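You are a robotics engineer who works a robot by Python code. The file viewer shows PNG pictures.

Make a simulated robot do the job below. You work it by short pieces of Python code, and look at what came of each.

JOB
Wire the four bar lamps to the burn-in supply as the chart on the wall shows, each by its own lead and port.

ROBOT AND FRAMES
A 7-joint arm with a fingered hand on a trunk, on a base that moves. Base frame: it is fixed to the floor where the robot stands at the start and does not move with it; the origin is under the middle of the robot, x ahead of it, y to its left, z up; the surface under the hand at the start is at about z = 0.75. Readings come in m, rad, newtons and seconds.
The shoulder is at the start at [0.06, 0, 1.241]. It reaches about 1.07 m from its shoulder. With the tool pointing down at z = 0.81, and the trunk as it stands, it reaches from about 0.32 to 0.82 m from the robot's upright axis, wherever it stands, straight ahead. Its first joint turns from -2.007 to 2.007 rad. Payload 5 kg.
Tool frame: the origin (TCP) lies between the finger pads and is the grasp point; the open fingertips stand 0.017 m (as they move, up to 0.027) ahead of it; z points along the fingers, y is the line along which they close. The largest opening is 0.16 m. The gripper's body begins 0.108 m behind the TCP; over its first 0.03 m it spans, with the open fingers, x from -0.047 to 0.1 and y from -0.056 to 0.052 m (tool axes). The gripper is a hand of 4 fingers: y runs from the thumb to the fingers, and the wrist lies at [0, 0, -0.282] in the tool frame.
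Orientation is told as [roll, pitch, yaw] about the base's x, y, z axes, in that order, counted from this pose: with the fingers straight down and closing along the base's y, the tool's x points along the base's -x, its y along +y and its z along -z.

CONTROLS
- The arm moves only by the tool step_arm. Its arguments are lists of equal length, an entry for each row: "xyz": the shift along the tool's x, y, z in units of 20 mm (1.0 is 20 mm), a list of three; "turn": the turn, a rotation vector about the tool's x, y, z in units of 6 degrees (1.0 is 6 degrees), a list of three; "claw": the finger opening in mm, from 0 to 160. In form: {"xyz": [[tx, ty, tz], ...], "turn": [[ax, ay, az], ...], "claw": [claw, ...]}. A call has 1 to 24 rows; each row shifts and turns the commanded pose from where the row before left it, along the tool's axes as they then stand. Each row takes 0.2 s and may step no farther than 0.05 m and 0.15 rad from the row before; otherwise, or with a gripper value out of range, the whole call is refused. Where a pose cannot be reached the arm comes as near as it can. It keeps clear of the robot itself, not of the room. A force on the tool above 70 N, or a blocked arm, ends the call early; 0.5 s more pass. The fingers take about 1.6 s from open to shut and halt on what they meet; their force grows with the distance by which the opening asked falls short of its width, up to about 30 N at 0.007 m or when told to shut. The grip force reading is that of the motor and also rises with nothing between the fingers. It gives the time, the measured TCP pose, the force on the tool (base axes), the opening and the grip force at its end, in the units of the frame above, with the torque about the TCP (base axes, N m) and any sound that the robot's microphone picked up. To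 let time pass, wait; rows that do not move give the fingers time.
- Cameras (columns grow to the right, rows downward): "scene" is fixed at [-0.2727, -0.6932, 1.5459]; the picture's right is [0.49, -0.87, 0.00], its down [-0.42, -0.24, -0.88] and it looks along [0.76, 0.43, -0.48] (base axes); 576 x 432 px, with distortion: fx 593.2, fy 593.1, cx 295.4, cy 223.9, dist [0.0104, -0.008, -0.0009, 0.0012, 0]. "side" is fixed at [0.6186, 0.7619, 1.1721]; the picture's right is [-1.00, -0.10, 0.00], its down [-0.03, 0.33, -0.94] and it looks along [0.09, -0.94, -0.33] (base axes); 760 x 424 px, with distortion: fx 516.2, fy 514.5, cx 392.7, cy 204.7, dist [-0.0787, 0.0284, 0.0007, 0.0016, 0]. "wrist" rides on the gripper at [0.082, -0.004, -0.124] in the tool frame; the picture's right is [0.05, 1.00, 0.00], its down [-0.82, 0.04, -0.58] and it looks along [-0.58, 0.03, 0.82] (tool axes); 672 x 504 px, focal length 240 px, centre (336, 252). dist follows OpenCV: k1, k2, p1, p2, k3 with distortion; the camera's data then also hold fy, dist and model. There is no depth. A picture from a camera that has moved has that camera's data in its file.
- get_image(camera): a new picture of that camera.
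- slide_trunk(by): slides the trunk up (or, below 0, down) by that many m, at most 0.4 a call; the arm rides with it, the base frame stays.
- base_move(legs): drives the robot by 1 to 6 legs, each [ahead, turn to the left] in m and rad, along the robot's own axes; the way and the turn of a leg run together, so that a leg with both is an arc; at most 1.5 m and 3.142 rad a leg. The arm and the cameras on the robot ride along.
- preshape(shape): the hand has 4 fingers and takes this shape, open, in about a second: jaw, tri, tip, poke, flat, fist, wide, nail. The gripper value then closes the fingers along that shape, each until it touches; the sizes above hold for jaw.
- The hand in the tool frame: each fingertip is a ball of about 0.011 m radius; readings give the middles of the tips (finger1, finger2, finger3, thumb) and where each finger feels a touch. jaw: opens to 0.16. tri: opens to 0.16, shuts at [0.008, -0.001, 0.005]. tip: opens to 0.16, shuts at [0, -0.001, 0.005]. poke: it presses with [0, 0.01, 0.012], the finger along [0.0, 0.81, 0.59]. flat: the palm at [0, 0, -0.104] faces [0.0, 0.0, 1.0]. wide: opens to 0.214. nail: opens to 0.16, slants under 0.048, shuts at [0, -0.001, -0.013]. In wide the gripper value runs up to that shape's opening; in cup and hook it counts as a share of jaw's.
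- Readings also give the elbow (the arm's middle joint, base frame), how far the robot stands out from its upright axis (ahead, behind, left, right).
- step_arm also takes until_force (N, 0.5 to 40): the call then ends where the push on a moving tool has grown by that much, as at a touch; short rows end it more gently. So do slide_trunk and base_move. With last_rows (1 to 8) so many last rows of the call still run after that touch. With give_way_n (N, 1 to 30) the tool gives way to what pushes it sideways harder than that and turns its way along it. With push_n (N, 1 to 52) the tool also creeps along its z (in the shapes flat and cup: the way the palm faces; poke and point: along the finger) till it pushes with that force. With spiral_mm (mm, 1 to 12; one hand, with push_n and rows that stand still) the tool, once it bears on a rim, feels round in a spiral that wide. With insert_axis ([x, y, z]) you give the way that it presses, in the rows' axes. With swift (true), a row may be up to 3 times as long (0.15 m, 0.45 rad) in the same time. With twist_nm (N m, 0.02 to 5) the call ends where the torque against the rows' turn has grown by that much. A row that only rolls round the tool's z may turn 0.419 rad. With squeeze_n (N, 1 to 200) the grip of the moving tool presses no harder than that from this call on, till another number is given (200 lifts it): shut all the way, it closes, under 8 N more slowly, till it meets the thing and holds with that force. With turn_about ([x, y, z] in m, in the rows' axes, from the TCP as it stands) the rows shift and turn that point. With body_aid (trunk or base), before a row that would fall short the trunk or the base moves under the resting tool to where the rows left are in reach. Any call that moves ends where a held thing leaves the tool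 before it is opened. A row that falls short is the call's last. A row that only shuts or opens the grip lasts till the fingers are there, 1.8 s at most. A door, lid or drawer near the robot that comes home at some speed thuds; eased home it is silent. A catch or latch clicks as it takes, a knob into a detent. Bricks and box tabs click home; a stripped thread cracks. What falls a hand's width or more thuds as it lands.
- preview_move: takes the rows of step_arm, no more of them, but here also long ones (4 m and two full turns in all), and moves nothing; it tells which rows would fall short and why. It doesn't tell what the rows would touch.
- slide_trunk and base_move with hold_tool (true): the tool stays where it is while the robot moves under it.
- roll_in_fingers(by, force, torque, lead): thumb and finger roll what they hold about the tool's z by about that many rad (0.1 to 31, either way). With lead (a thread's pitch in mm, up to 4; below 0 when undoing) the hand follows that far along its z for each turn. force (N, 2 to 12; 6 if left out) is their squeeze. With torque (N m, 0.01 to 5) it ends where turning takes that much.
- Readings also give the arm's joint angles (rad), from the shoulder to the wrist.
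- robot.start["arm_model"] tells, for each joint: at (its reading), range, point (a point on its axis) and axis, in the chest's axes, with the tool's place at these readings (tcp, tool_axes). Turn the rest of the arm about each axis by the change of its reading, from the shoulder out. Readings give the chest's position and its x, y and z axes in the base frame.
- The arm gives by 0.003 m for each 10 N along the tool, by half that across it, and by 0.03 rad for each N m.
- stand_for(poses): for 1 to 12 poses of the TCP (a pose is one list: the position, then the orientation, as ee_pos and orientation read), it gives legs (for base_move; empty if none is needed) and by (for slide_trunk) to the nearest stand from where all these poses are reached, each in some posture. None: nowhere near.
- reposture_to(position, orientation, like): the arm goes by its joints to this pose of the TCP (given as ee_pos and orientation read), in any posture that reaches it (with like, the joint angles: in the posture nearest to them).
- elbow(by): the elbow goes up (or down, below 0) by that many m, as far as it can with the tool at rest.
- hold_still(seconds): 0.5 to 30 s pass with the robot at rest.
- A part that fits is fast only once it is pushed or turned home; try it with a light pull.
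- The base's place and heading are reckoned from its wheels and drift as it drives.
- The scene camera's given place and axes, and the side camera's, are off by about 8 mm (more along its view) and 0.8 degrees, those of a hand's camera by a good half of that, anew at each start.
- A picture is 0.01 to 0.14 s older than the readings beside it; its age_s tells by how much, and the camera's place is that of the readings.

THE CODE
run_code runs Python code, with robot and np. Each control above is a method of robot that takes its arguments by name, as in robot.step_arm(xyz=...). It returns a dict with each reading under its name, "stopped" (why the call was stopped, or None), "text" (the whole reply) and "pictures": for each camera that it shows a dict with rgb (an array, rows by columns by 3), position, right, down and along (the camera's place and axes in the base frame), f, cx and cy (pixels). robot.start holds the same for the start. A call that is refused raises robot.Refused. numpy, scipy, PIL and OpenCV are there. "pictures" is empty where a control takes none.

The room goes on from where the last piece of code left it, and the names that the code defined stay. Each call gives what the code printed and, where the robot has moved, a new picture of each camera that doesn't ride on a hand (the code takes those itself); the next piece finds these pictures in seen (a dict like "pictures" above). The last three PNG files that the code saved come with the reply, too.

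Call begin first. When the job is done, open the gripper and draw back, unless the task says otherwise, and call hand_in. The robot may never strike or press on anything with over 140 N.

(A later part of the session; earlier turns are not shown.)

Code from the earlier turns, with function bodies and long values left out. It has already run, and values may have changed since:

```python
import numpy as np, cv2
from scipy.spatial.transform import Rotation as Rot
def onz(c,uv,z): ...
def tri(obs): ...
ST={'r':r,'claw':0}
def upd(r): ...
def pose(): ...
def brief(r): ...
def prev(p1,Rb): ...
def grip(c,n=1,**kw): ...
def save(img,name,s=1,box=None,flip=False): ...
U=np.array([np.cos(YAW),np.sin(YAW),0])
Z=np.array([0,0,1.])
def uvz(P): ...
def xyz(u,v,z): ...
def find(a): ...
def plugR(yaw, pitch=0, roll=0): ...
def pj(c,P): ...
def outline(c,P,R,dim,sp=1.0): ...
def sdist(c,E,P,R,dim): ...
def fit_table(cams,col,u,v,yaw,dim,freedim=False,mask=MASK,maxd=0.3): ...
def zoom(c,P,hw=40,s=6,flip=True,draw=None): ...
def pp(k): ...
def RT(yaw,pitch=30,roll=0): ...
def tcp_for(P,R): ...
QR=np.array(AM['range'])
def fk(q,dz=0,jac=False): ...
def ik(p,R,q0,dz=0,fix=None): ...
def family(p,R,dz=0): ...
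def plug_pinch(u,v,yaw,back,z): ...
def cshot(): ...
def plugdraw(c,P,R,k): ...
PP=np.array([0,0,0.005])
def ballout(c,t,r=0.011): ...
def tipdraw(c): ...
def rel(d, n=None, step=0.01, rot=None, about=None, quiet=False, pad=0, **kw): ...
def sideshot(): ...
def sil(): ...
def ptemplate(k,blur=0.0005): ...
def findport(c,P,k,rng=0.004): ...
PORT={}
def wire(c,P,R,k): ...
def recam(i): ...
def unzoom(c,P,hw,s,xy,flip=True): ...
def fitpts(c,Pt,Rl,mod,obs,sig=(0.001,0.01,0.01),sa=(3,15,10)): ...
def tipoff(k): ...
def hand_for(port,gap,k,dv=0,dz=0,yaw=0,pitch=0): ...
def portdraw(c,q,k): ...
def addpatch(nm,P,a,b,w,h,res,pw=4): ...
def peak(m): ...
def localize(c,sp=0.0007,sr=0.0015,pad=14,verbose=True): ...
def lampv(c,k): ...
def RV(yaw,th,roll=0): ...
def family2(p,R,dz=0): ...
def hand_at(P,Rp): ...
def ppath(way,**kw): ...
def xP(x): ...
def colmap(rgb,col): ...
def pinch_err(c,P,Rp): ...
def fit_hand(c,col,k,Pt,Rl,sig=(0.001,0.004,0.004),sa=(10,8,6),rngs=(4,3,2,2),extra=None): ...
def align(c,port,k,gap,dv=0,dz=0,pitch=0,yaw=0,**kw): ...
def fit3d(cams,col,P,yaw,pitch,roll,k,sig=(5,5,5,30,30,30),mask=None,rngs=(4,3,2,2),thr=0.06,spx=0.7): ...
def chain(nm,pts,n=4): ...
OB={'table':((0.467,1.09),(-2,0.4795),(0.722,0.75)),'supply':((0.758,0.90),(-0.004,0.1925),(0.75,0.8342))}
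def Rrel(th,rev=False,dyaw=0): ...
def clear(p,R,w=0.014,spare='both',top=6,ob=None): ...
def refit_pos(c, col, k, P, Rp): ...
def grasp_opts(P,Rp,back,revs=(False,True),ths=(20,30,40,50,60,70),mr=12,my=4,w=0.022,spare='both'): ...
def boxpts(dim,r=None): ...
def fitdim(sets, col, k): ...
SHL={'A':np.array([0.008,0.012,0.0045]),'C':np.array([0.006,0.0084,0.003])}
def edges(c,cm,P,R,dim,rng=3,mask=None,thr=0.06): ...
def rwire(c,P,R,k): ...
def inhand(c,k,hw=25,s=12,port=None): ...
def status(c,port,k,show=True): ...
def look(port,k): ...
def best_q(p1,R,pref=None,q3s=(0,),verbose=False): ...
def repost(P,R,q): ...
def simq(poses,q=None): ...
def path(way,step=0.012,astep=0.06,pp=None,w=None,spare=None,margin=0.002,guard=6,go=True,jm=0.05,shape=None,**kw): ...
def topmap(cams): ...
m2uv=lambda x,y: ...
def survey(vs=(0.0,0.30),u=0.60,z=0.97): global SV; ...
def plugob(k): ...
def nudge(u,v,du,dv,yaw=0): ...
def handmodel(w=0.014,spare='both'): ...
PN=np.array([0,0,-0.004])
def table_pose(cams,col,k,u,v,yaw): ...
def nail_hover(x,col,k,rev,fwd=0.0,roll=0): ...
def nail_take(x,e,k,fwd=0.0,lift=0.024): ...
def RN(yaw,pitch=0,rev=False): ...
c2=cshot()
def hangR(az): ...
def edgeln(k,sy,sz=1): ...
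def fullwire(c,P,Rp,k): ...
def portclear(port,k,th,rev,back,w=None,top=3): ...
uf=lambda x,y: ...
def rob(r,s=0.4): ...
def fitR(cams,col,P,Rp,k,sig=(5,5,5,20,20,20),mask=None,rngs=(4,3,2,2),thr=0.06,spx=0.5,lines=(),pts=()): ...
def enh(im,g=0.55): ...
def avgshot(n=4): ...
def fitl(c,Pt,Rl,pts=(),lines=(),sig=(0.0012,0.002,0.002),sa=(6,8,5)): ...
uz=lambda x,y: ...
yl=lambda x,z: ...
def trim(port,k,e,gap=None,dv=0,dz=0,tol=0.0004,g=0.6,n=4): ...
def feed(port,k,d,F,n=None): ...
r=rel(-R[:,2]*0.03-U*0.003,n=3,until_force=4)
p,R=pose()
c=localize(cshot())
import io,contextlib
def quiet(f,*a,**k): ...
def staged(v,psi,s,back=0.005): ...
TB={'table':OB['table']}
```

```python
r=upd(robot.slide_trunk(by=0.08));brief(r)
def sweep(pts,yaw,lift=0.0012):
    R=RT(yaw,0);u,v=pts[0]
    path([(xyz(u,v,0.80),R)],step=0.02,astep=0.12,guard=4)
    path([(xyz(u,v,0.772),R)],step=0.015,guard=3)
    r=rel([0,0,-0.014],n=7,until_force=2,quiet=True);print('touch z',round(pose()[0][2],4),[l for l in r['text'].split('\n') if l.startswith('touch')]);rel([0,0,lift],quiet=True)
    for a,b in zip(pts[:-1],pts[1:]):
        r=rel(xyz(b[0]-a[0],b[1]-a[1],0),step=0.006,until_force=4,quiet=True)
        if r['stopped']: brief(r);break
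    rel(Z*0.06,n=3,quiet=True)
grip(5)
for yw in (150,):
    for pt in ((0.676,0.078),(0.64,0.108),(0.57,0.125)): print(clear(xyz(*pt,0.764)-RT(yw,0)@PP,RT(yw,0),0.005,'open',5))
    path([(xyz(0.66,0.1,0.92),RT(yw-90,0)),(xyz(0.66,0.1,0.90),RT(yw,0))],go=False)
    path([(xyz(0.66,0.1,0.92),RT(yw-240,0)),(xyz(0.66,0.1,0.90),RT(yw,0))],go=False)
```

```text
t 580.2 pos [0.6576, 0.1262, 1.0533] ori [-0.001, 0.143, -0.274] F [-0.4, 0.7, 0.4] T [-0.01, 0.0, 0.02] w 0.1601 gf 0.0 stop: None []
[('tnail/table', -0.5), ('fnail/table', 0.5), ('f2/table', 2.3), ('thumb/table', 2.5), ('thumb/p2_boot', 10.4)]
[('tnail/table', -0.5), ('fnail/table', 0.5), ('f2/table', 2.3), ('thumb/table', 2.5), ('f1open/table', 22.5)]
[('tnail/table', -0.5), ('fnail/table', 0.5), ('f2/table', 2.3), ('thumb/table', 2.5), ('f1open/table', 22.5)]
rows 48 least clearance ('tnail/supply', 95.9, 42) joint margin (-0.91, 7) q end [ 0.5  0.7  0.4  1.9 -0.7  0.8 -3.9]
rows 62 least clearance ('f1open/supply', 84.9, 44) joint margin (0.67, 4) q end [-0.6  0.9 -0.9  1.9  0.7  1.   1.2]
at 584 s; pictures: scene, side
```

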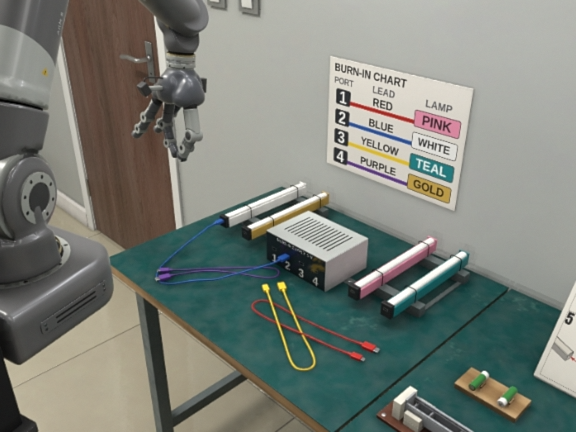

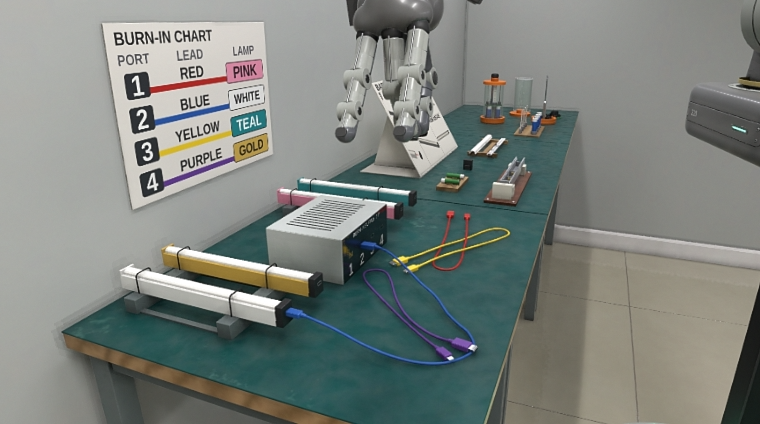

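```python
q=ST['r']['joint angles'];print(fk(np.array(q))[0],pose()[0])
def jump(P,R,pick=None,pp=None):
    pp=PP if pp is None else pp
    qs=best_q(P-R@pp,R);q0=np.array(ST['r']['joint angles'])
    print('postures',[q.round(1).tolist() for q in qs])
    q=min(qs,key=lambda q:np.abs(q-q0).sum()-3*min(0.6,np.minimum(q-QR[:,0],QR[:,1]-q).min())) if pick is None else min(qs,key=pick)
    return repost(P-R@pp+R@PP,R,q)
jump(xyz(0.66,0.08,0.93),RT(150,0))
sweep([(0.677,0.078),(0.642,0.110),(0.60,0.125),(0.565,0.128)],150)
```

```text
[0.6588 0.1279 1.055 ] [0.6577 0.1262 1.0538]
postures [[0.2, 0.6, 0.0, 1.9, -0.2, 0.8, 2.0]]
t 589.7 pos [0.6574, -0.0993, 0.9344] ori [0.001, -0.002, 2.344] F [0.5, 0.3, -0.3] T [0.03, 0.01, -0.02] w 0.0056 gf 0.1 stop: None []
q [0.209, 0.576, 0.021, 1.894, -0.222, 0.787, 1.983]
rows 7 least clearance ('thumb/p2_boot', 27.0, 7) joint margin (0.67, 4) q end [ 0.2  0.9  0.   1.8 -0.2  0.6  2. ]
t 595.5 pos [0.6716, -0.1089, 0.8044] ori [-0.001, 0.001, 2.347] F [-0.6, -1.3, 0.2] T [0.02, 0.01, -0.01] w 0.0056 gf 0.0 stop: None []
   q [0.213, 0.864, 0.014, 1.805, -0.161, 0.543, 2.042]
rows 2 least clearance ('tnail/table', 7.5, 2) joint margin (0.77, 4) q end [ 0.2  0.9  0.   1.8 -0.2  0.5  2.1]
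t 597.0 pos [0.6744, -0.1061, 0.7766] ori [-0.001, 0.001, 2.347] F [-0.1, 0.3, 0.4] T [0.01, 0.05, -0.01] w 0.0056 gf 0.1 stop: None []
   q [0.204, 0.927, 0.009, 1.775, -0.143, 0.506, 2.053]
touch z 0.7693 ['touch: [-, -, -, [-0.002, -0.0166, 0.019]]']
at 607 s; pictures: scene, side
```

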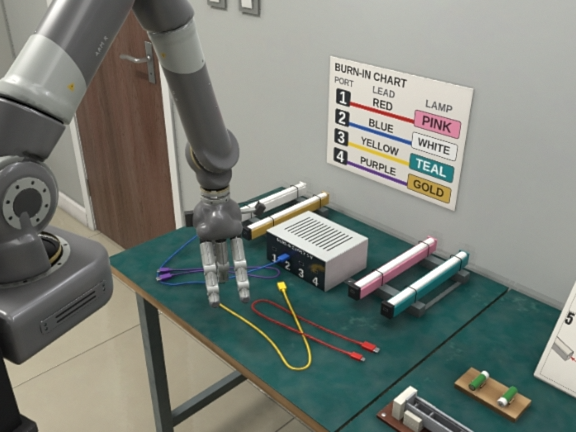

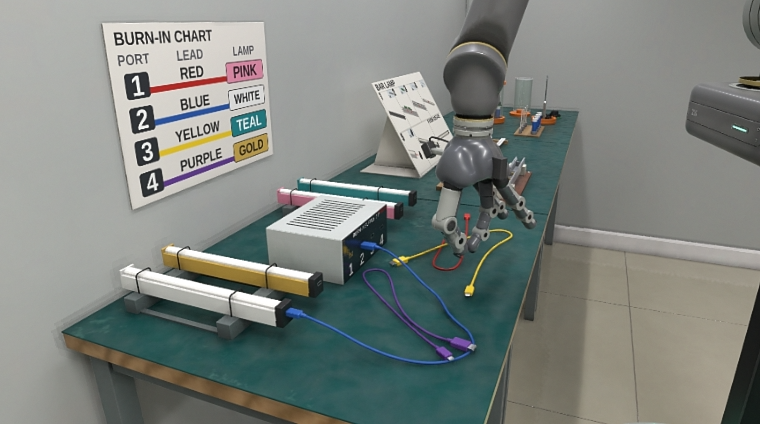

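```python
for pt in ((0.716,0.045),(0.69,0.06)): print(clear(xyz(*pt,0.764)-RT(180,0)@PP,RT(180,0),0.005,'open',8))
path([(xyz(0.64,0.07,0.87),RT(180,0)),(xyz(0.716,0.045,0.85),RT(180,0))],step=0.03,astep=0.12,guard=0)
sweep([(0.716,0.045),(0.70,0.055),(0.672,0.072)],180)
p,R=pose();path([(xyz(0.60,0.06,0.90),RT(180,0))],step=0.03,guard=0)
c=localize(cshot());save(c['rgb'],'w.png',1.5)
```

```text
[('tnail/table', -0.5), ('f1open/pink', 0.2), ('fnail/table', 0.5), ('f2/table', 2.3), ('thumb/table', 2.5), ('thumb/p2_plug', 9.5), ('thumb/p2_boot', 9.6), ('f1open/supply', 12.3)]
[('tnail/table', -0.5), ('fnail/table', 0.5), ('f2/table', 2.3), ('thumb/table', 2.5), ('thumb/p2_boot', 20.3), ('f1open/table', 22.5), ('f3open/table', 22.5), ('f1open/pink', 27.4)]
rows 8 least clearance ('thumb/supply', 32.7, 8) joint margin (0.44, 4) q end [ 0.4  0.8  0.1  1.7 -0.3  0.7  1.5]
t 608.9 pos [0.7001, -0.1487, 0.8547] ori [-0.002, 0.002, 2.868] F [-0.2, 0.6, -0.9] T [0.01, 0.0, -0.04] w 0.0063 gf 0.0 stop: None []
   q [0.354, 0.82, 0.124, 1.702, -0.34, 0.73, 1.508]
rows 3 least clearance ('f1open/pink', 5.5, 3) joint margin (0.88, 4) q end [ 0.3  0.9  0.1  1.7 -0.3  0.7  1.5]
t 611.2 pos [0.7052, -0.1487, 0.805] ori [0.003, -0.002, 2.867] F [0.1, 0.3, 0.5] T [0.0, 0.02, -0.01] w 0.0063 gf 0.0 stop: None []
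   q [0.333, 0.927, 0.101, 1.656, -0.326, 0.66, 1.532]
rows 2 least clearance ('f1open/pink', -1.0, 1) joint margin (0.92, 4) q end [ 0.3  1.   0.1  1.6 -0.3  0.6  1.5]
Traceback (most recent call last):
  File "code116", line 3, in <module>
    sweep([(0.716,0.045),(0.70,0.055),(0.672,0.072)],180)
    ~~~~~^^^^^^^^^^^^^^^^^^^^^^^^^^^^^^^^^^^^^^^^^^^^^^^^
  File "code114", line 5, in sweep
    path([(xyz(u,v,0.772),R)],step=0.015,guard=3)
    ~~~~^^^^^^^^^^^^^^^^^^^^^^^^^^^^^^^^^^^^^^^^^
  File "code71", line 43, in path
    if worst[1]<min(margin*1000,c0-0.5): raise RuntimeError('path too close: %s'%(worst,))
                                         ^^^^^^^^^^^^^^^^^^^^^^^^^^^^^^^^^^^^^^^^^^^^^^^^^
RuntimeError: path too close: ('f1open/pink', -1.0, 1)
at 611 s; pictures: scene, side
```

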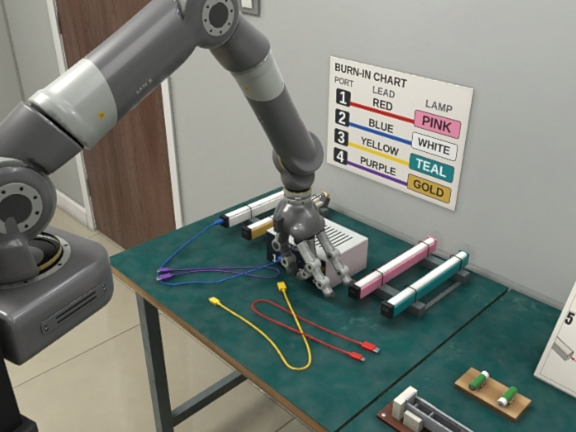

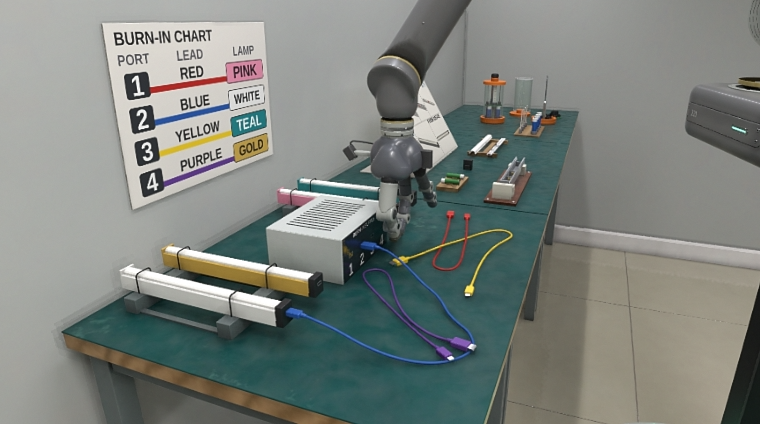

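```python
sweep([(0.714,0.046),(0.70,0.055),(0.672,0.072)],170)
p,R=pose();path([(xyz(0.60,0.06,0.90),RT(170,0))],step=0.03,guard=0)
c=localize(cshot());save(c['rgb'],'w.png',1.5)
```

```text
rows 2 least clearance ('f1open/pink', 14.0, 1) joint margin (0.9, 4) q end [ 0.3  0.9  0.1  1.7 -0.3  0.6  1.7]
t 612.1 pos [0.697, -0.1484, 0.8042] ori [0.004, -0.002, 2.698] F [0.5, 0.3, -0.2] T [-0.01, 0.0, 0.0] w 0.0063 gf 0.1 stop: None []
   q [0.325, 0.92, 0.084, 1.677, -0.297, 0.641, 1.689]
rows 2 least clearance ('tnail/table', 7.5, 2) joint margin (0.9, 4) q end [ 0.3  1.   0.1  1.6 -0.3  0.6  1.7]
t 613.7 pos [0.7001, -0.1475, 0.7752] ori [0.001, 0.0, 2.693] F [-0.3, 0.0, 0.2] T [0.04, -0.03, 0.03] w 0.0063 gf 0.1 stop: None []
   q [0.318, 0.981, 0.077, 1.649, -0.281, 0.597, 1.702]
touch z 0.7694 ['touch: [-, -, -, [-0.0012, -0.0179, 0.0186]]']
rows 4 least clearance ('tnail/p2_boot', 71.0, 1) joint margin (0.47, 4) q end [ 0.3  0.5  0.1  2.1 -0.2  0.6  1.7]
t 621.1 pos [0.5958, -0.1016, 0.9072] ori [-0.002, 0.004, 2.692] F [-0.3, 0.5, 0.6] T [-0.03, 0.0, -0.02] w 0.005 gf 0.0 stop: None []
   q [0.302, 0.532, 0.093, 2.094, -0.248, 0.599, 1.726]
loc: none
at 622 s; pictures: scene, side, w.png
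```

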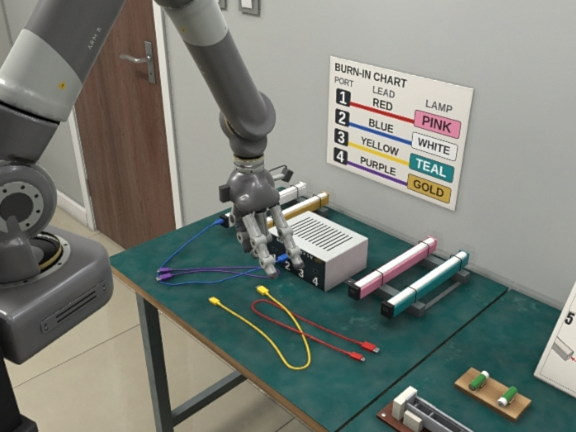

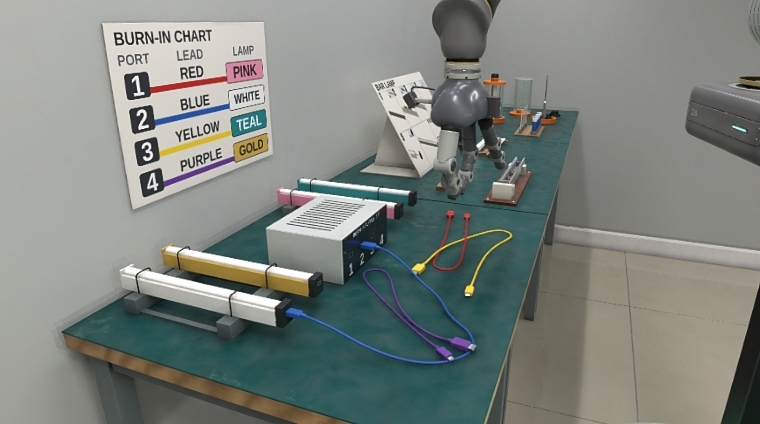

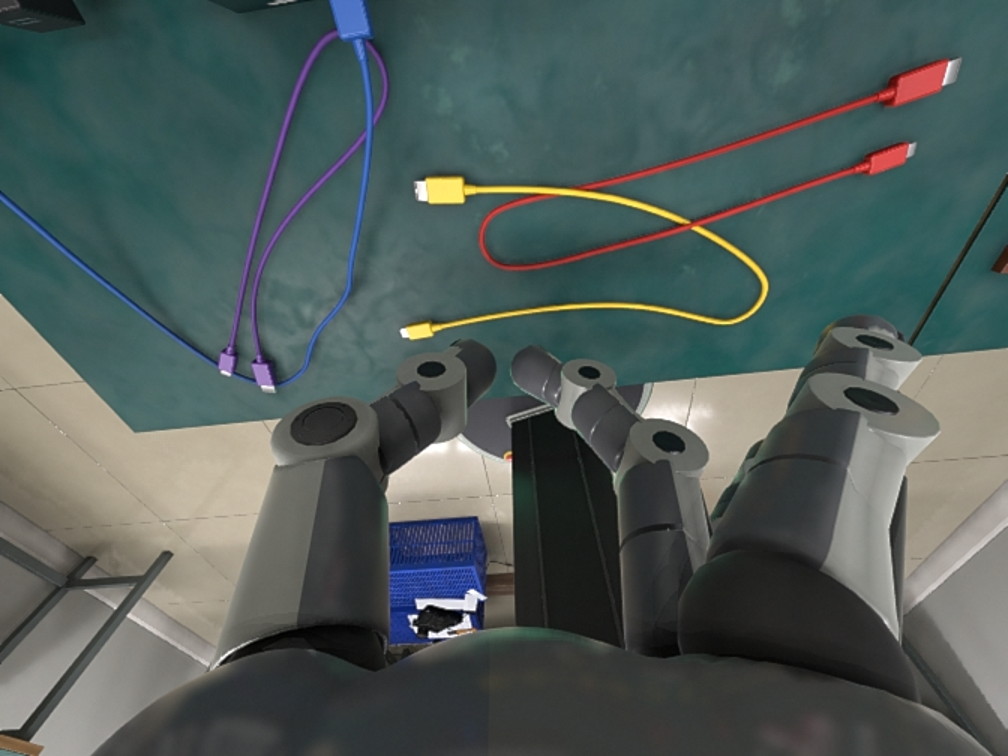

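```python
def pixpose(c,rear,nose,z=0.7585,s=1.5):
    a=uvz(onz(c,np.array(rear)/s,z));b=uvz(onz(c,np.array(nose)/s,z));m=(a+b)/2;return m[0],m[1],np.degrees(np.arctan2(b[1]-a[1],b[0]-a[0]))
u,v,yw=pixpose(c,(464,190),(428,191));print(u,v,yw)
xA=table_pose([c],'yel','A',u,v,yw)
xrA=table_pose([c],'red','A',*pixpose(c,(893,92),(941,75)));xrC=table_pose([c],'red','C',*pixpose(c,(870,163),(903,153)))
R=RN(xA[3]);P=xP(xA)[0]
print(clear(P+Z*0.0-R@PN,R,0.023,'both',8))
for q in best_q(P+Z*0.1-R@PN,R,q3s=(-0.5,-0.8,0,0.6),verbose=False):
    way=[((0.64,0.20,0.79),95),((0.58,0.17,0.80),140),((0.51,0.09,0.79),185),((0.45,0.04,0.775),195),((0.418,0.025,0.76),190)]
    PS=[(P-R@PN,R)]+[(xyz(*p_)-RN(y_)@PN,RN(y_)) for p_,y_ in way]
    qe,m=simq(PS,q);print(q.round(2),qe.round(2),m)
```

```text
0.6568402496556764 0.09451552288688218 84.18058176053557
yel A [657.1  95.6 754.3  83.1  -0.   -0.1] px shifts [0.  0.1] [128] med 0.23
red A [ 677.3 -199.   754.2  -79.1   -0.3   -0.1] px shifts [ 0.  -0.1] [192] med 0.1
red C [ 638.1 -199.7  753.8  -77.1   -0.    -0. ] px shifts [0. 0.] [134] med 0.26
[('f2/table', -16.4), ('thumb/table', -16.2), ('f1in/table', -15.2), ('f3in/table', -15.2), ('fnail/table', -11.8), ('tnail/table', -10.8), ('f1open/table', 3.8), ('f3open/table', 3.8)]
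[-0.24  0.82 -0.5   1.89 -2.3  -0.7  -0.11] [ 0.35  0.83  0.02  2.51 -3.13  0.22 -1.93] (-0.27, 5)
[-0.24  0.82 -0.5   1.89  0.48  0.7   2.67] [ 0.31  0.83 -0.01  2.51  0.01 -0.22  1.45] (0.06, 4)
[-0.47  0.95 -0.8   1.89 -1.91 -0.89 -0.29] [ 0.76  0.89  0.39  2.51 -2.29  0.43 -3.01] (-0.16, 7)
[-0.47  0.95 -0.8   1.89  0.77  0.89  2.38] [ 0.51  0.84  0.17  2.51  0.64 -0.27  0.78] (0.06, 4)
[ 0.65  0.85  0.6   1.89  2.56 -0.75  1.03] [ 1.01  1.    0.61  2.51  1.28 -0.66  0.14] (0.06, 4)
[ 0.65  0.85  0.6   1.89 -0.97  0.76 -2.5 ] [ 0.82  0.91  0.44  2.51 -2.25  0.48 -3.1 ] (-0.54, 7)
at 622 s; pictures: none, as the robot has not moved
```

```python
r=upd(robot.slide_trunk(by=0.05))
upd(robot.preshape(shape='nail'));grip(23,squeeze_n=200)
Ph=P+Z*0.15
qs=best_q(Ph-R@PN,R,q3s=(-0.6,),verbose=True)
q=[q for q in qs if q[5]>0][0]
repost(Ph-R@PN+R@PP,R,q)
x,e=nail_hover(xA,'yel','A',False)
```

```text
[-0.32  0.85 -0.6   1.89 -2.17 -0.76 -0.18]
    [-0.32  0.85 -0.6   1.89  0.58  0.76  2.57]
t 629.1 pos [0.6595, -0.0847, 0.9001] ori [0.0, -0.002, 1.181] F [0.7, -0.7, -0.1] T [0.01, 0.0, -0.01] w 0.0228 gf 0.1 stop: None []
q [-0.325, 0.852, -0.606, 1.888, 0.586, 0.761, 2.56]
rows 4 least clearance ('thumb/supply', 22.8, 4) joint margin (0.46, 7) q end [-0.2  1.  -0.5  1.8  0.8  0.6  2.5]
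t 630.7 pos [0.6554, -0.0847, 0.8001] ori [-0.001, 0.006, 1.172] F [0.3, -0.6, 0.7] T [-0.03, 0.01, 0.05] w 0.0228 gf 0.1 stop: None []
   q [-0.237, 1.047, -0.482, 1.819, 0.773, 0.6, 2.508]
rows 3 least clearance ('thumb/p2_plug', 11.9, 3) joint margin (0.5, 7) q end [-0.2  1.1 -0.4  1.8  0.8  0.6  2.5]
t 632.5 pos [0.6607, -0.0858, 0.7658] ori [0.001, -0.005, 1.179] F [0.1, 1.2, -0.2] T [0.0, -0.01, -0.02] w 0.0228 gf 0.1 stop: None []
   q [-0.197, 1.117, -0.438, 1.768, 0.817, 0.569, 2.477]
yel A [658.   94.8 756.7  83.5   0.    0. ] px shifts [0.  0.1] [179] med 0.12
pinch rel plug [ 0.2 -0.3 13. ] tips y [ 0.0218 -0.025 ]
at 633 s; pictures: scene, side, a.png
```

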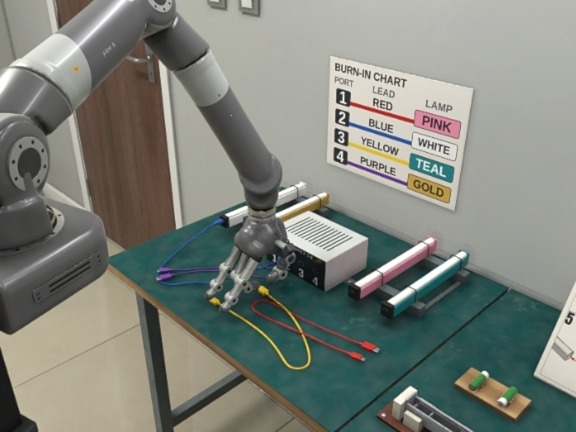

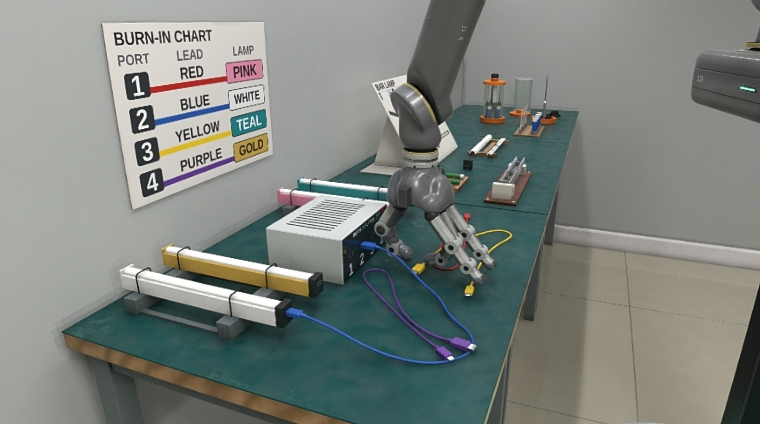

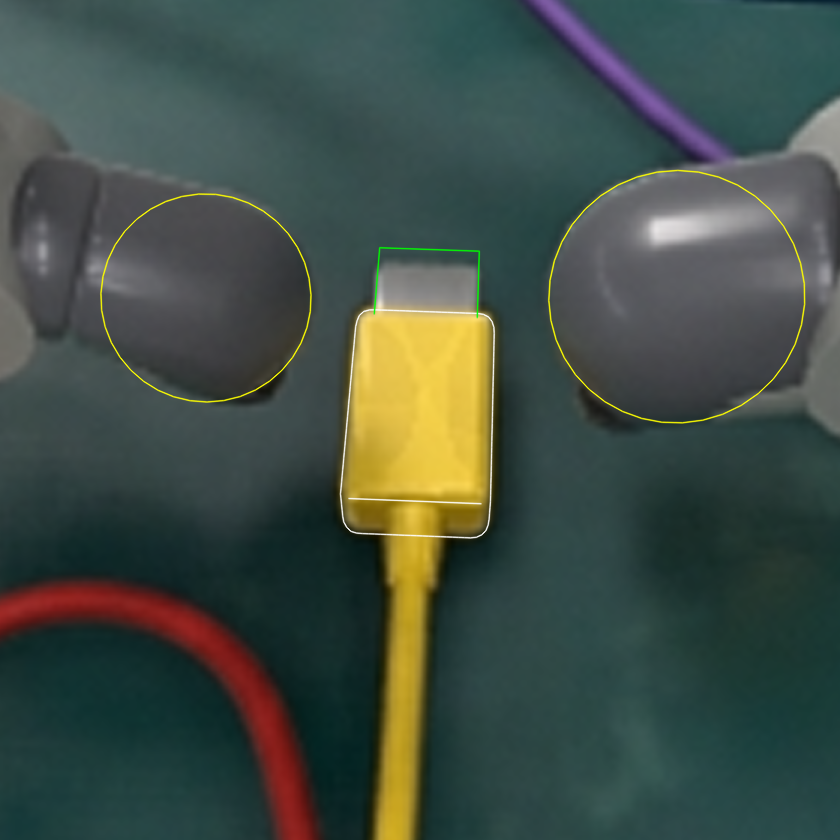

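```python
SHL['A']=np.array([0.008,0.012,0.0045])
p,R=pose();rel([0,0,0],n=2,rot=-R[:,0]*np.radians(2.5),about=PN,quiet=True)
c=nail_take(x,e,'A')
```

```text
t 636.5 pos [0.6616, -0.0852, 0.7497] ori [0.043, -0.005, 1.179] F [1.5, -0.1, 0.9] T [-0.01, -0.02, -0.02] w 0.0227 gf 0.1 stop: stopped in row 8: the force on the tool changed by as much as was asked; the commanded pose now lies on the row's line, as far along as the tool got ['touch: [-, -, -, [0.0004, -0.0245, -0.0009]]', "stopped in row 8: the force on the tool changed by as much as was asked; the commanded pose now lies on the row's line, as far along as the tool got"]
t 638.2 pos [0.6604, -0.0836, 0.7499] ori [0.055, -0.005, 1.18] F [-1.8, 1.7, 5.2] T [0.25, 0.36, -0.02] w 0.0105 gf 5.1 stop: None ['touch: [[0.0307, 0.1095, 0.0061], [0.0006, 0.0059, -0.0099], [-0.0314, 0.112, -0.0024], [0.0002, -0.0099, -0.0101]]']
t 639.4 pos [0.6614, -0.0843, 0.7729] ori [0.046, -0.003, 1.177] F [-0.5, 0.3, -0.3] T [0.02, 0.01, -0.02] w 0.0106 gf 5.1 stop: None ['touch: [-, [0.0003, 0.0058, -0.0102], -, [0.0, -0.0101, -0.0094]]']
t 639.9 pos [0.6614, -0.0844, 0.7729] ori [0.046, -0.001, 1.177] F [-0.6, -0.1, 0.1] T [0.0, 0.01, -0.01] w 0.0106 gf 4.8 stop: None ['mean force: [-0.2, -0.11, 0.13]', 'touch: [-, [-0.0002, 0.0069, -0.0098], -, [0.0004, -0.01, -0.0102]]']
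at 640 s; pictures: scene, side, b.png
```

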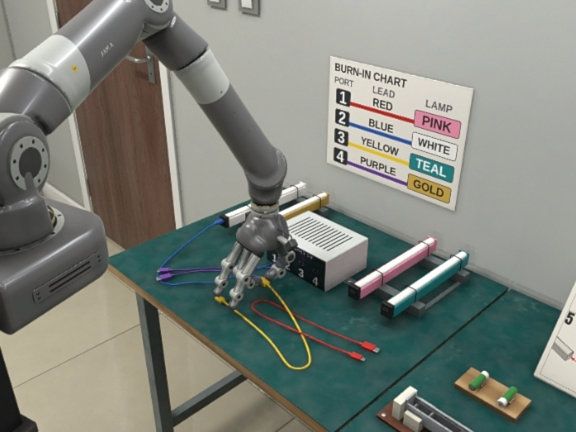

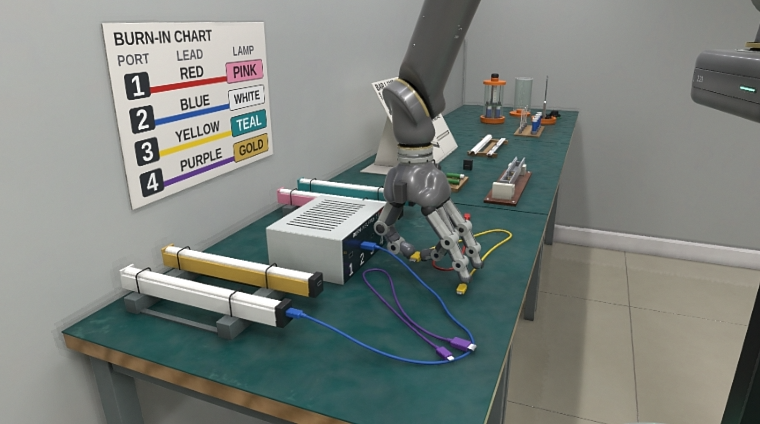

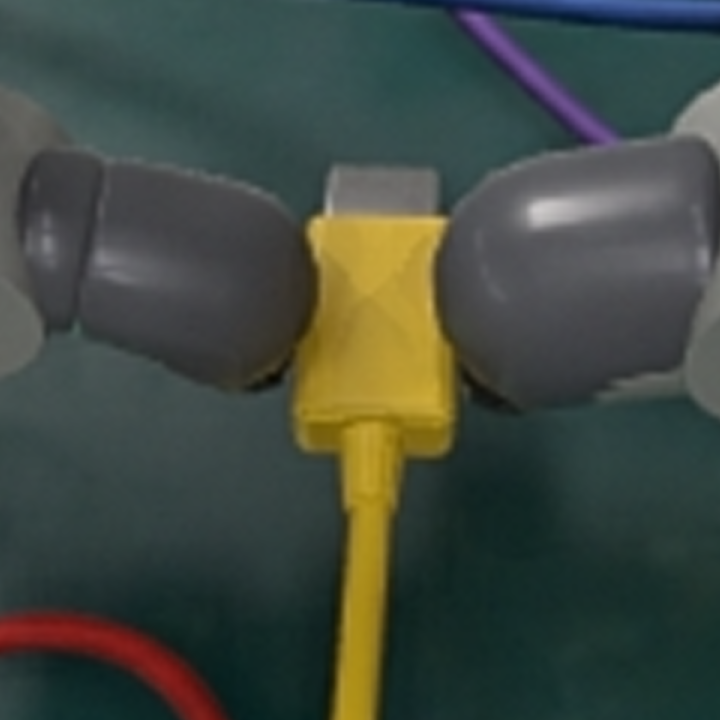

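```python
def npath(way,**kw):
    rev=kw.pop('rev',False)
    return path([(xyz(*w[0]),RN(w[1],w[2] if len(w)>2 else 0,rev)) for w in way],pp=PN,**kw)
npath([((0.65,0.11,0.80),85),((0.635,0.21,0.80),95),((0.57,0.18,0.805),140),((0.51,0.10,0.80),180)],step=0.015,astep=0.08,guard=0)
c=cshot();save(c['rgb'],'w.png',1.5)
```

```text
rows 28 least clearance ('thumb/p2_boot', 14.8, 1) joint margin (0.32, 4) q end [ 0.1  0.9 -0.   2.2  0.3  0.   1.5]
t 646.8 pos [0.5166, -0.0409, 0.7935] ori [-0.002, -0.002, 2.87] F [0.2, -0.5, -0.3] T [0.0, -0.03, 0.02] w 0.0106 gf 4.8 stop: None ['touch: [-, [-0.0005, 0.0068, -0.0094], -, [-0.0001, -0.0094, -0.0096]]']
   q [0.098, 0.862, -0.009, 2.251, 0.284, 0.033, 1.436]
at 647 s; pictures: scene, side, w.png
```

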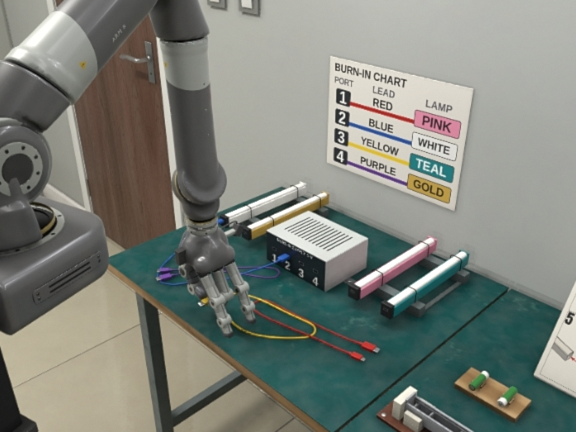

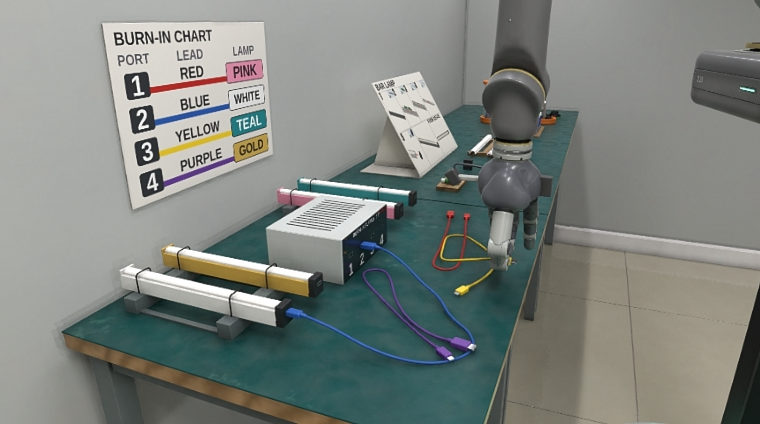

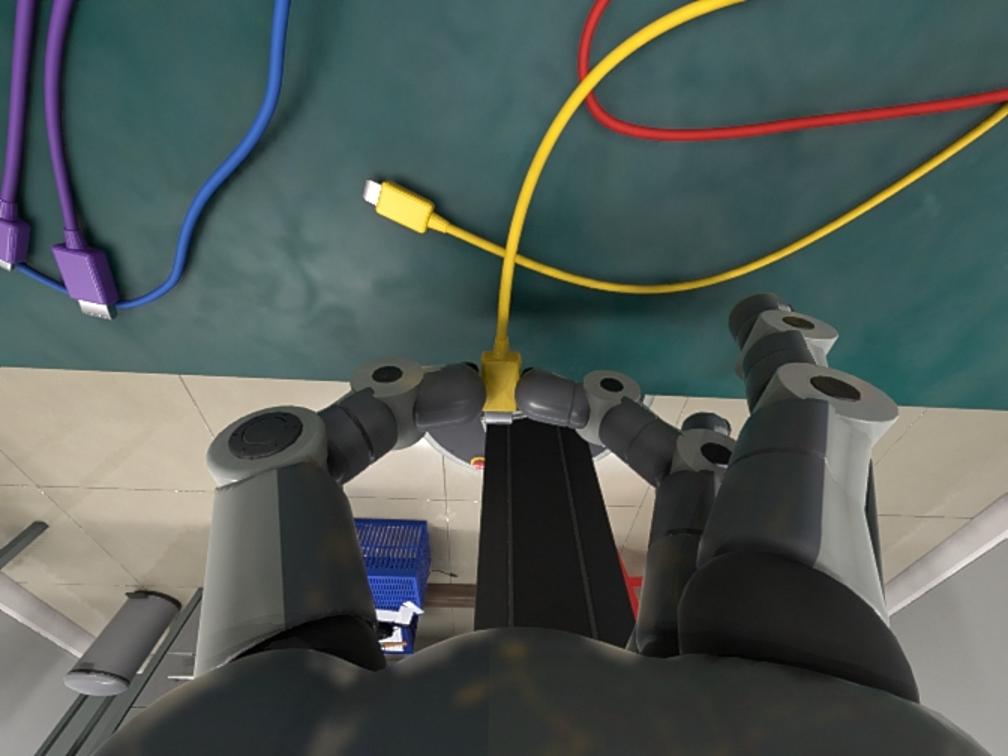

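```python
npath([((0.485,0.045,0.79),198),((0.45,0.0,0.778),205),((0.42,-0.02,0.772),200)],step=0.012,astep=0.08,guard=4)
c=cshot();save(c['rgb'],'w.png',1.5)
for yw in (180,185,190,200):
    for pit in (0,-15,-30):
        for z in (0.76,0.745):
            R=RN(yw,pit);print(yw,pit,z,clear(xyz(0.42,-0.02,z)-R@PN,R,0.024,'both',2))
```

```text
rows 15 least clearance ('f1in/table', 2.0, 15) joint margin (0.13, 4) q end [ 0.5  0.9 -0.   2.4 -0.  -0.3  1.2]
t 654.0 pos [0.3994, -0.1331, 0.7676] ori [0.0, 0.004, -3.055] F [0.0, 0.5, -0.6] T [-0.01, -0.04, 0.02] w 0.0106 gf 5.5 stop: None ['touch: [-, [-0.0005, 0.007, -0.0085], -, [-0.0004, -0.0095, -0.0092]]']
   q [0.454, 0.948, -0.03, 2.433, -0.038, -0.281, 1.19]
180 0 0.76 [('f1in/table', 5.6), ('f1open/table', 15.5)]
180 0 0.745 [('f1in/table', 5.2), ('f1open/table', 6.5)]
180 -15 0.76 [('f1in/table', 7.3), ('f1open/table', 23.7)]
180 -15 0.745 [('f1in/table', 4.5), ('f1open/table', 13.3)]
180 -30 0.76 [('f1in/table', 12.2), ('f1open/table', 32.0)]
180 -30 0.745 [('f1in/table', 5.8), ('f1open/table', 21.4)]
185 0 0.76 [('f1in/table', -2.4), ('f1open/table', 10.4)]
185 0 0.745 [('f1open/table', -2.8), ('f1in/table', -2.7)]
185 -15 0.76 [('f1in/table', -0.3), ('f1open/table', 18.7)]
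185 -15 0.745 [('f1in/table', -3.6), ('f1open/table', 5.3)]
185 -30 0.76 [('f1in/table', 8.3), ('f1open/table', 26.5)]
185 -30 0.745 [('f1in/table', -2.5), ('f1open/table', 13.6)]
190 0 0.76 [('f1in/table', -9.2), ('f1open/table', 9.5)]
190 0 0.745 [('f1in/table', -10.4), ('f1open/table', -5.5)]
190 -15 0.76 [('f1in/table', -1.5), ('f1open/table', 16.9)]
190 -15 0.745 [('f1in/table', -11.4), ('f1open/table', 1.9)]
190 -30 0.76 [('f1in/table', 5.0), ('f1open/table', 23.4)]
190 -30 0.745 [('f1in/table', -8.2), ('f1open/table', 8.7)]
200 0 0.76 [('f1in/table', -10.0), ('f1open/table', 9.5)]
200 0 0.745 [('f1in/table', -24.5), ('f1open/table', -5.5)]
200 -15 0.76 [('f1in/table', -2.9), ('f1open/table', 16.9)]
200 -15 0.745 [('f1in/table', -16.5), ('f1open/table', 1.9)]
200 -30 0.76 [('f1in/table', 5.0), ('f3in/table', 22.5)]
200 -30 0.745 [('f1in/table', -10.0), ('f1open/table', 8.0)]
at 655 s; pictures: scene, side, w.png
```

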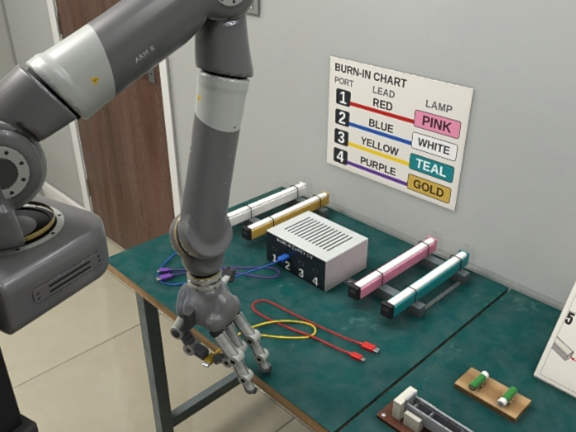

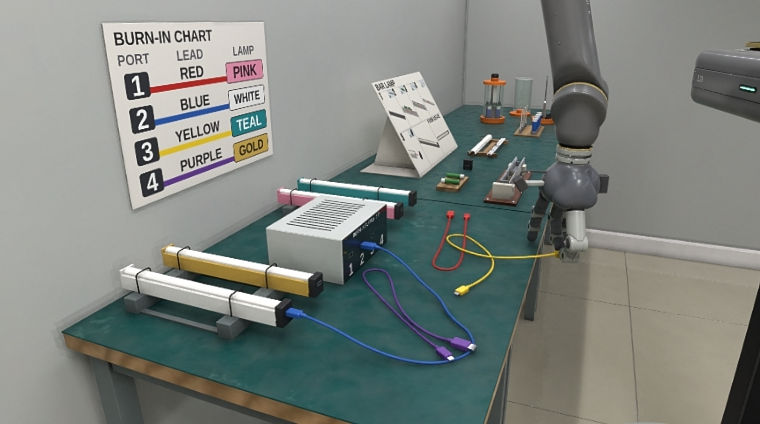

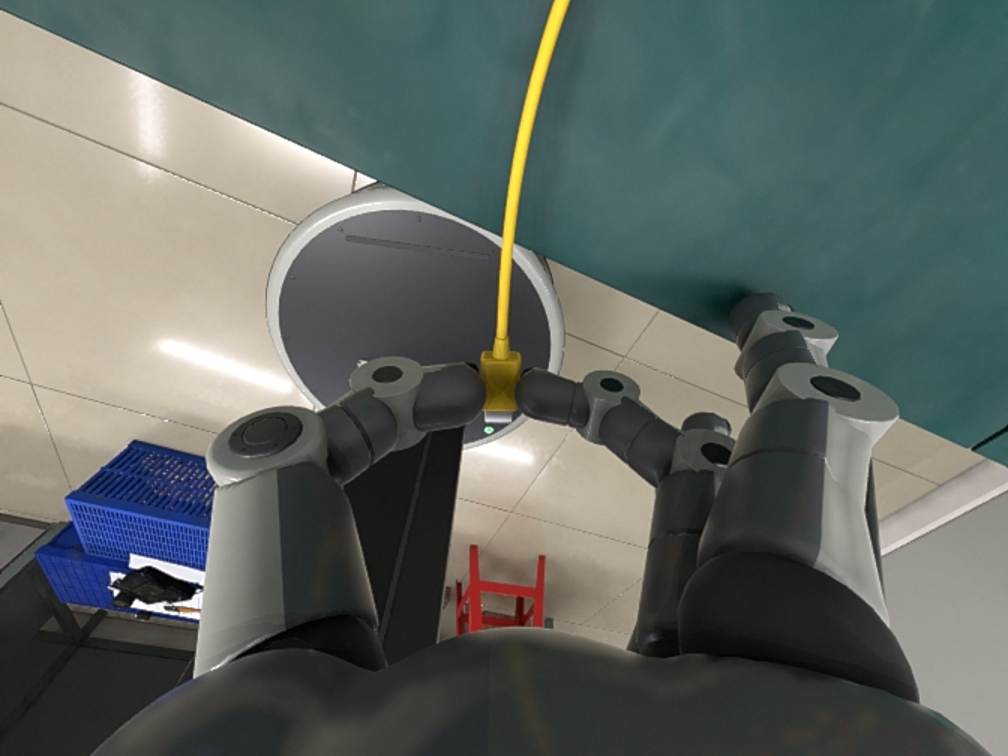

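```python
npath([((0.422,-0.032,0.769),200,-6)],guard=4,margin=0.001)
r=grip(30,3,squeeze_n=200);brief(r)
c1=cshot()
p,R=pose();path([(p+R@PP+Z*0.05,R)],guard=0,step=0.02)
c2=cshot();save(np.hstack([c1['rgb'],c2['rgb']]),'w.png',1.3)
```

```text
rows 2 least clearance ('f1in/table', 1.7, 1) joint margin (0.1, 4) q end [ 0.6  1.  -0.   2.5 -0.1 -0.4  1.2]
t 655.5 pos [0.3982, -0.1448, 0.7659] ori [0.004, 0.106, -3.072] F [0.4, 0.6, -0.9] T [-0.1, 0.04, 0.01] w 0.0106 gf 4.9 stop: None ['touch: [-, [0.0003, 0.0079, -0.0088], -, [0.0004, -0.0089, -0.0089]]']
   q [0.578, 0.97, -0.005, 2.468, -0.068, -0.449, 1.204]
t 657.2 pos [0.3979, -0.145, 0.766] ori [-0.001, 0.107, -3.075] F [-0.2, 0.0, 0.4] T [0.0, 0.01, -0.03] w 0.0296 gf 0.1 stop: None ['mean force: [-0.05, 0.05, -0.01]']
rows 3 least clearance ('f1open/table', 39.2, 1) joint margin (0.02, 4) q end [ 0.6  0.8  0.   2.5 -0.1 -0.3  1.2]
Traceback (most recent call last):
  File "code123", line 4, in <module>
    p,R=pose();path([(p+R@PP+Z*0.05,R)],guard=0,step=0.02)
               ~~~~^^^^^^^^^^^^^^^^^^^^^^^^^^^^^^^^^^^^^^^
  File "code71", line 44, in path
    if m[0]<jm: raise RuntimeError('joint limit')
                ^^^^^^^^^^^^^^^^^^^^^^^^^^^^^^^^^
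RuntimeError: joint limit
at 658 s; pictures: scene, side
```

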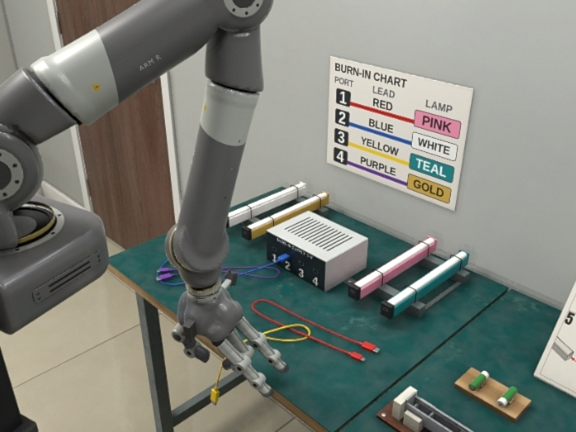

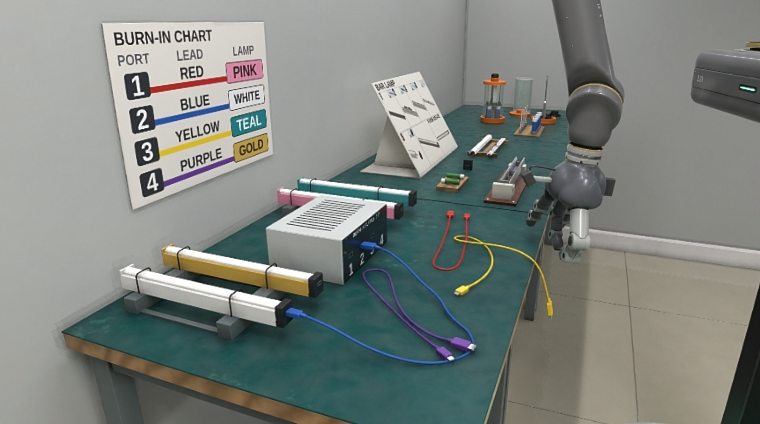

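```python
r=upd(robot.slide_trunk(by=0.06));brief(r)
c2=cshot()
p,R=pose();path([(xyz(0.55,0.0,0.92),RT(200,0))],guard=0,step=0.025)
c3=cshot();save(np.hstack([c1['rgb'],c3['rgb']]),'w.png',1.4)
ss,sc=seen['side'],seen['scene']
print(uvz(tri([(ss,np.array([550,308.])),(sc,np.array([214.5,396.]))])[0]))
```

```text
t 659.4 pos [0.4004, -0.1467, 0.8248] ori [-0.001, 0.107, -3.075] F [-0.2, -0.5, -0.5] T [-0.01, 0.0, 0.04] w 0.0296 gf 0.0 stop: None []
rows 7 least clearance ('f3open/table', 90.7, 1) joint margin (0.12, 4) q end [ 0.4  0.7  0.   2.2 -0.2  0.3  1.1]
t 661.8 pos [0.5299, -0.1481, 0.9236] ori [0.001, -0.004, -3.063] F [-0.1, -0.3, 0.3] T [0.01, 0.01, 0.02] w 0.0296 gf 0.1 stop: None []
   q [0.386, 0.698, 0.023, 2.203, -0.143, 0.284, 1.121]
[ 0.4257 -0.0006  0.6711]
at 662 s; pictures: scene, side, w.png
```

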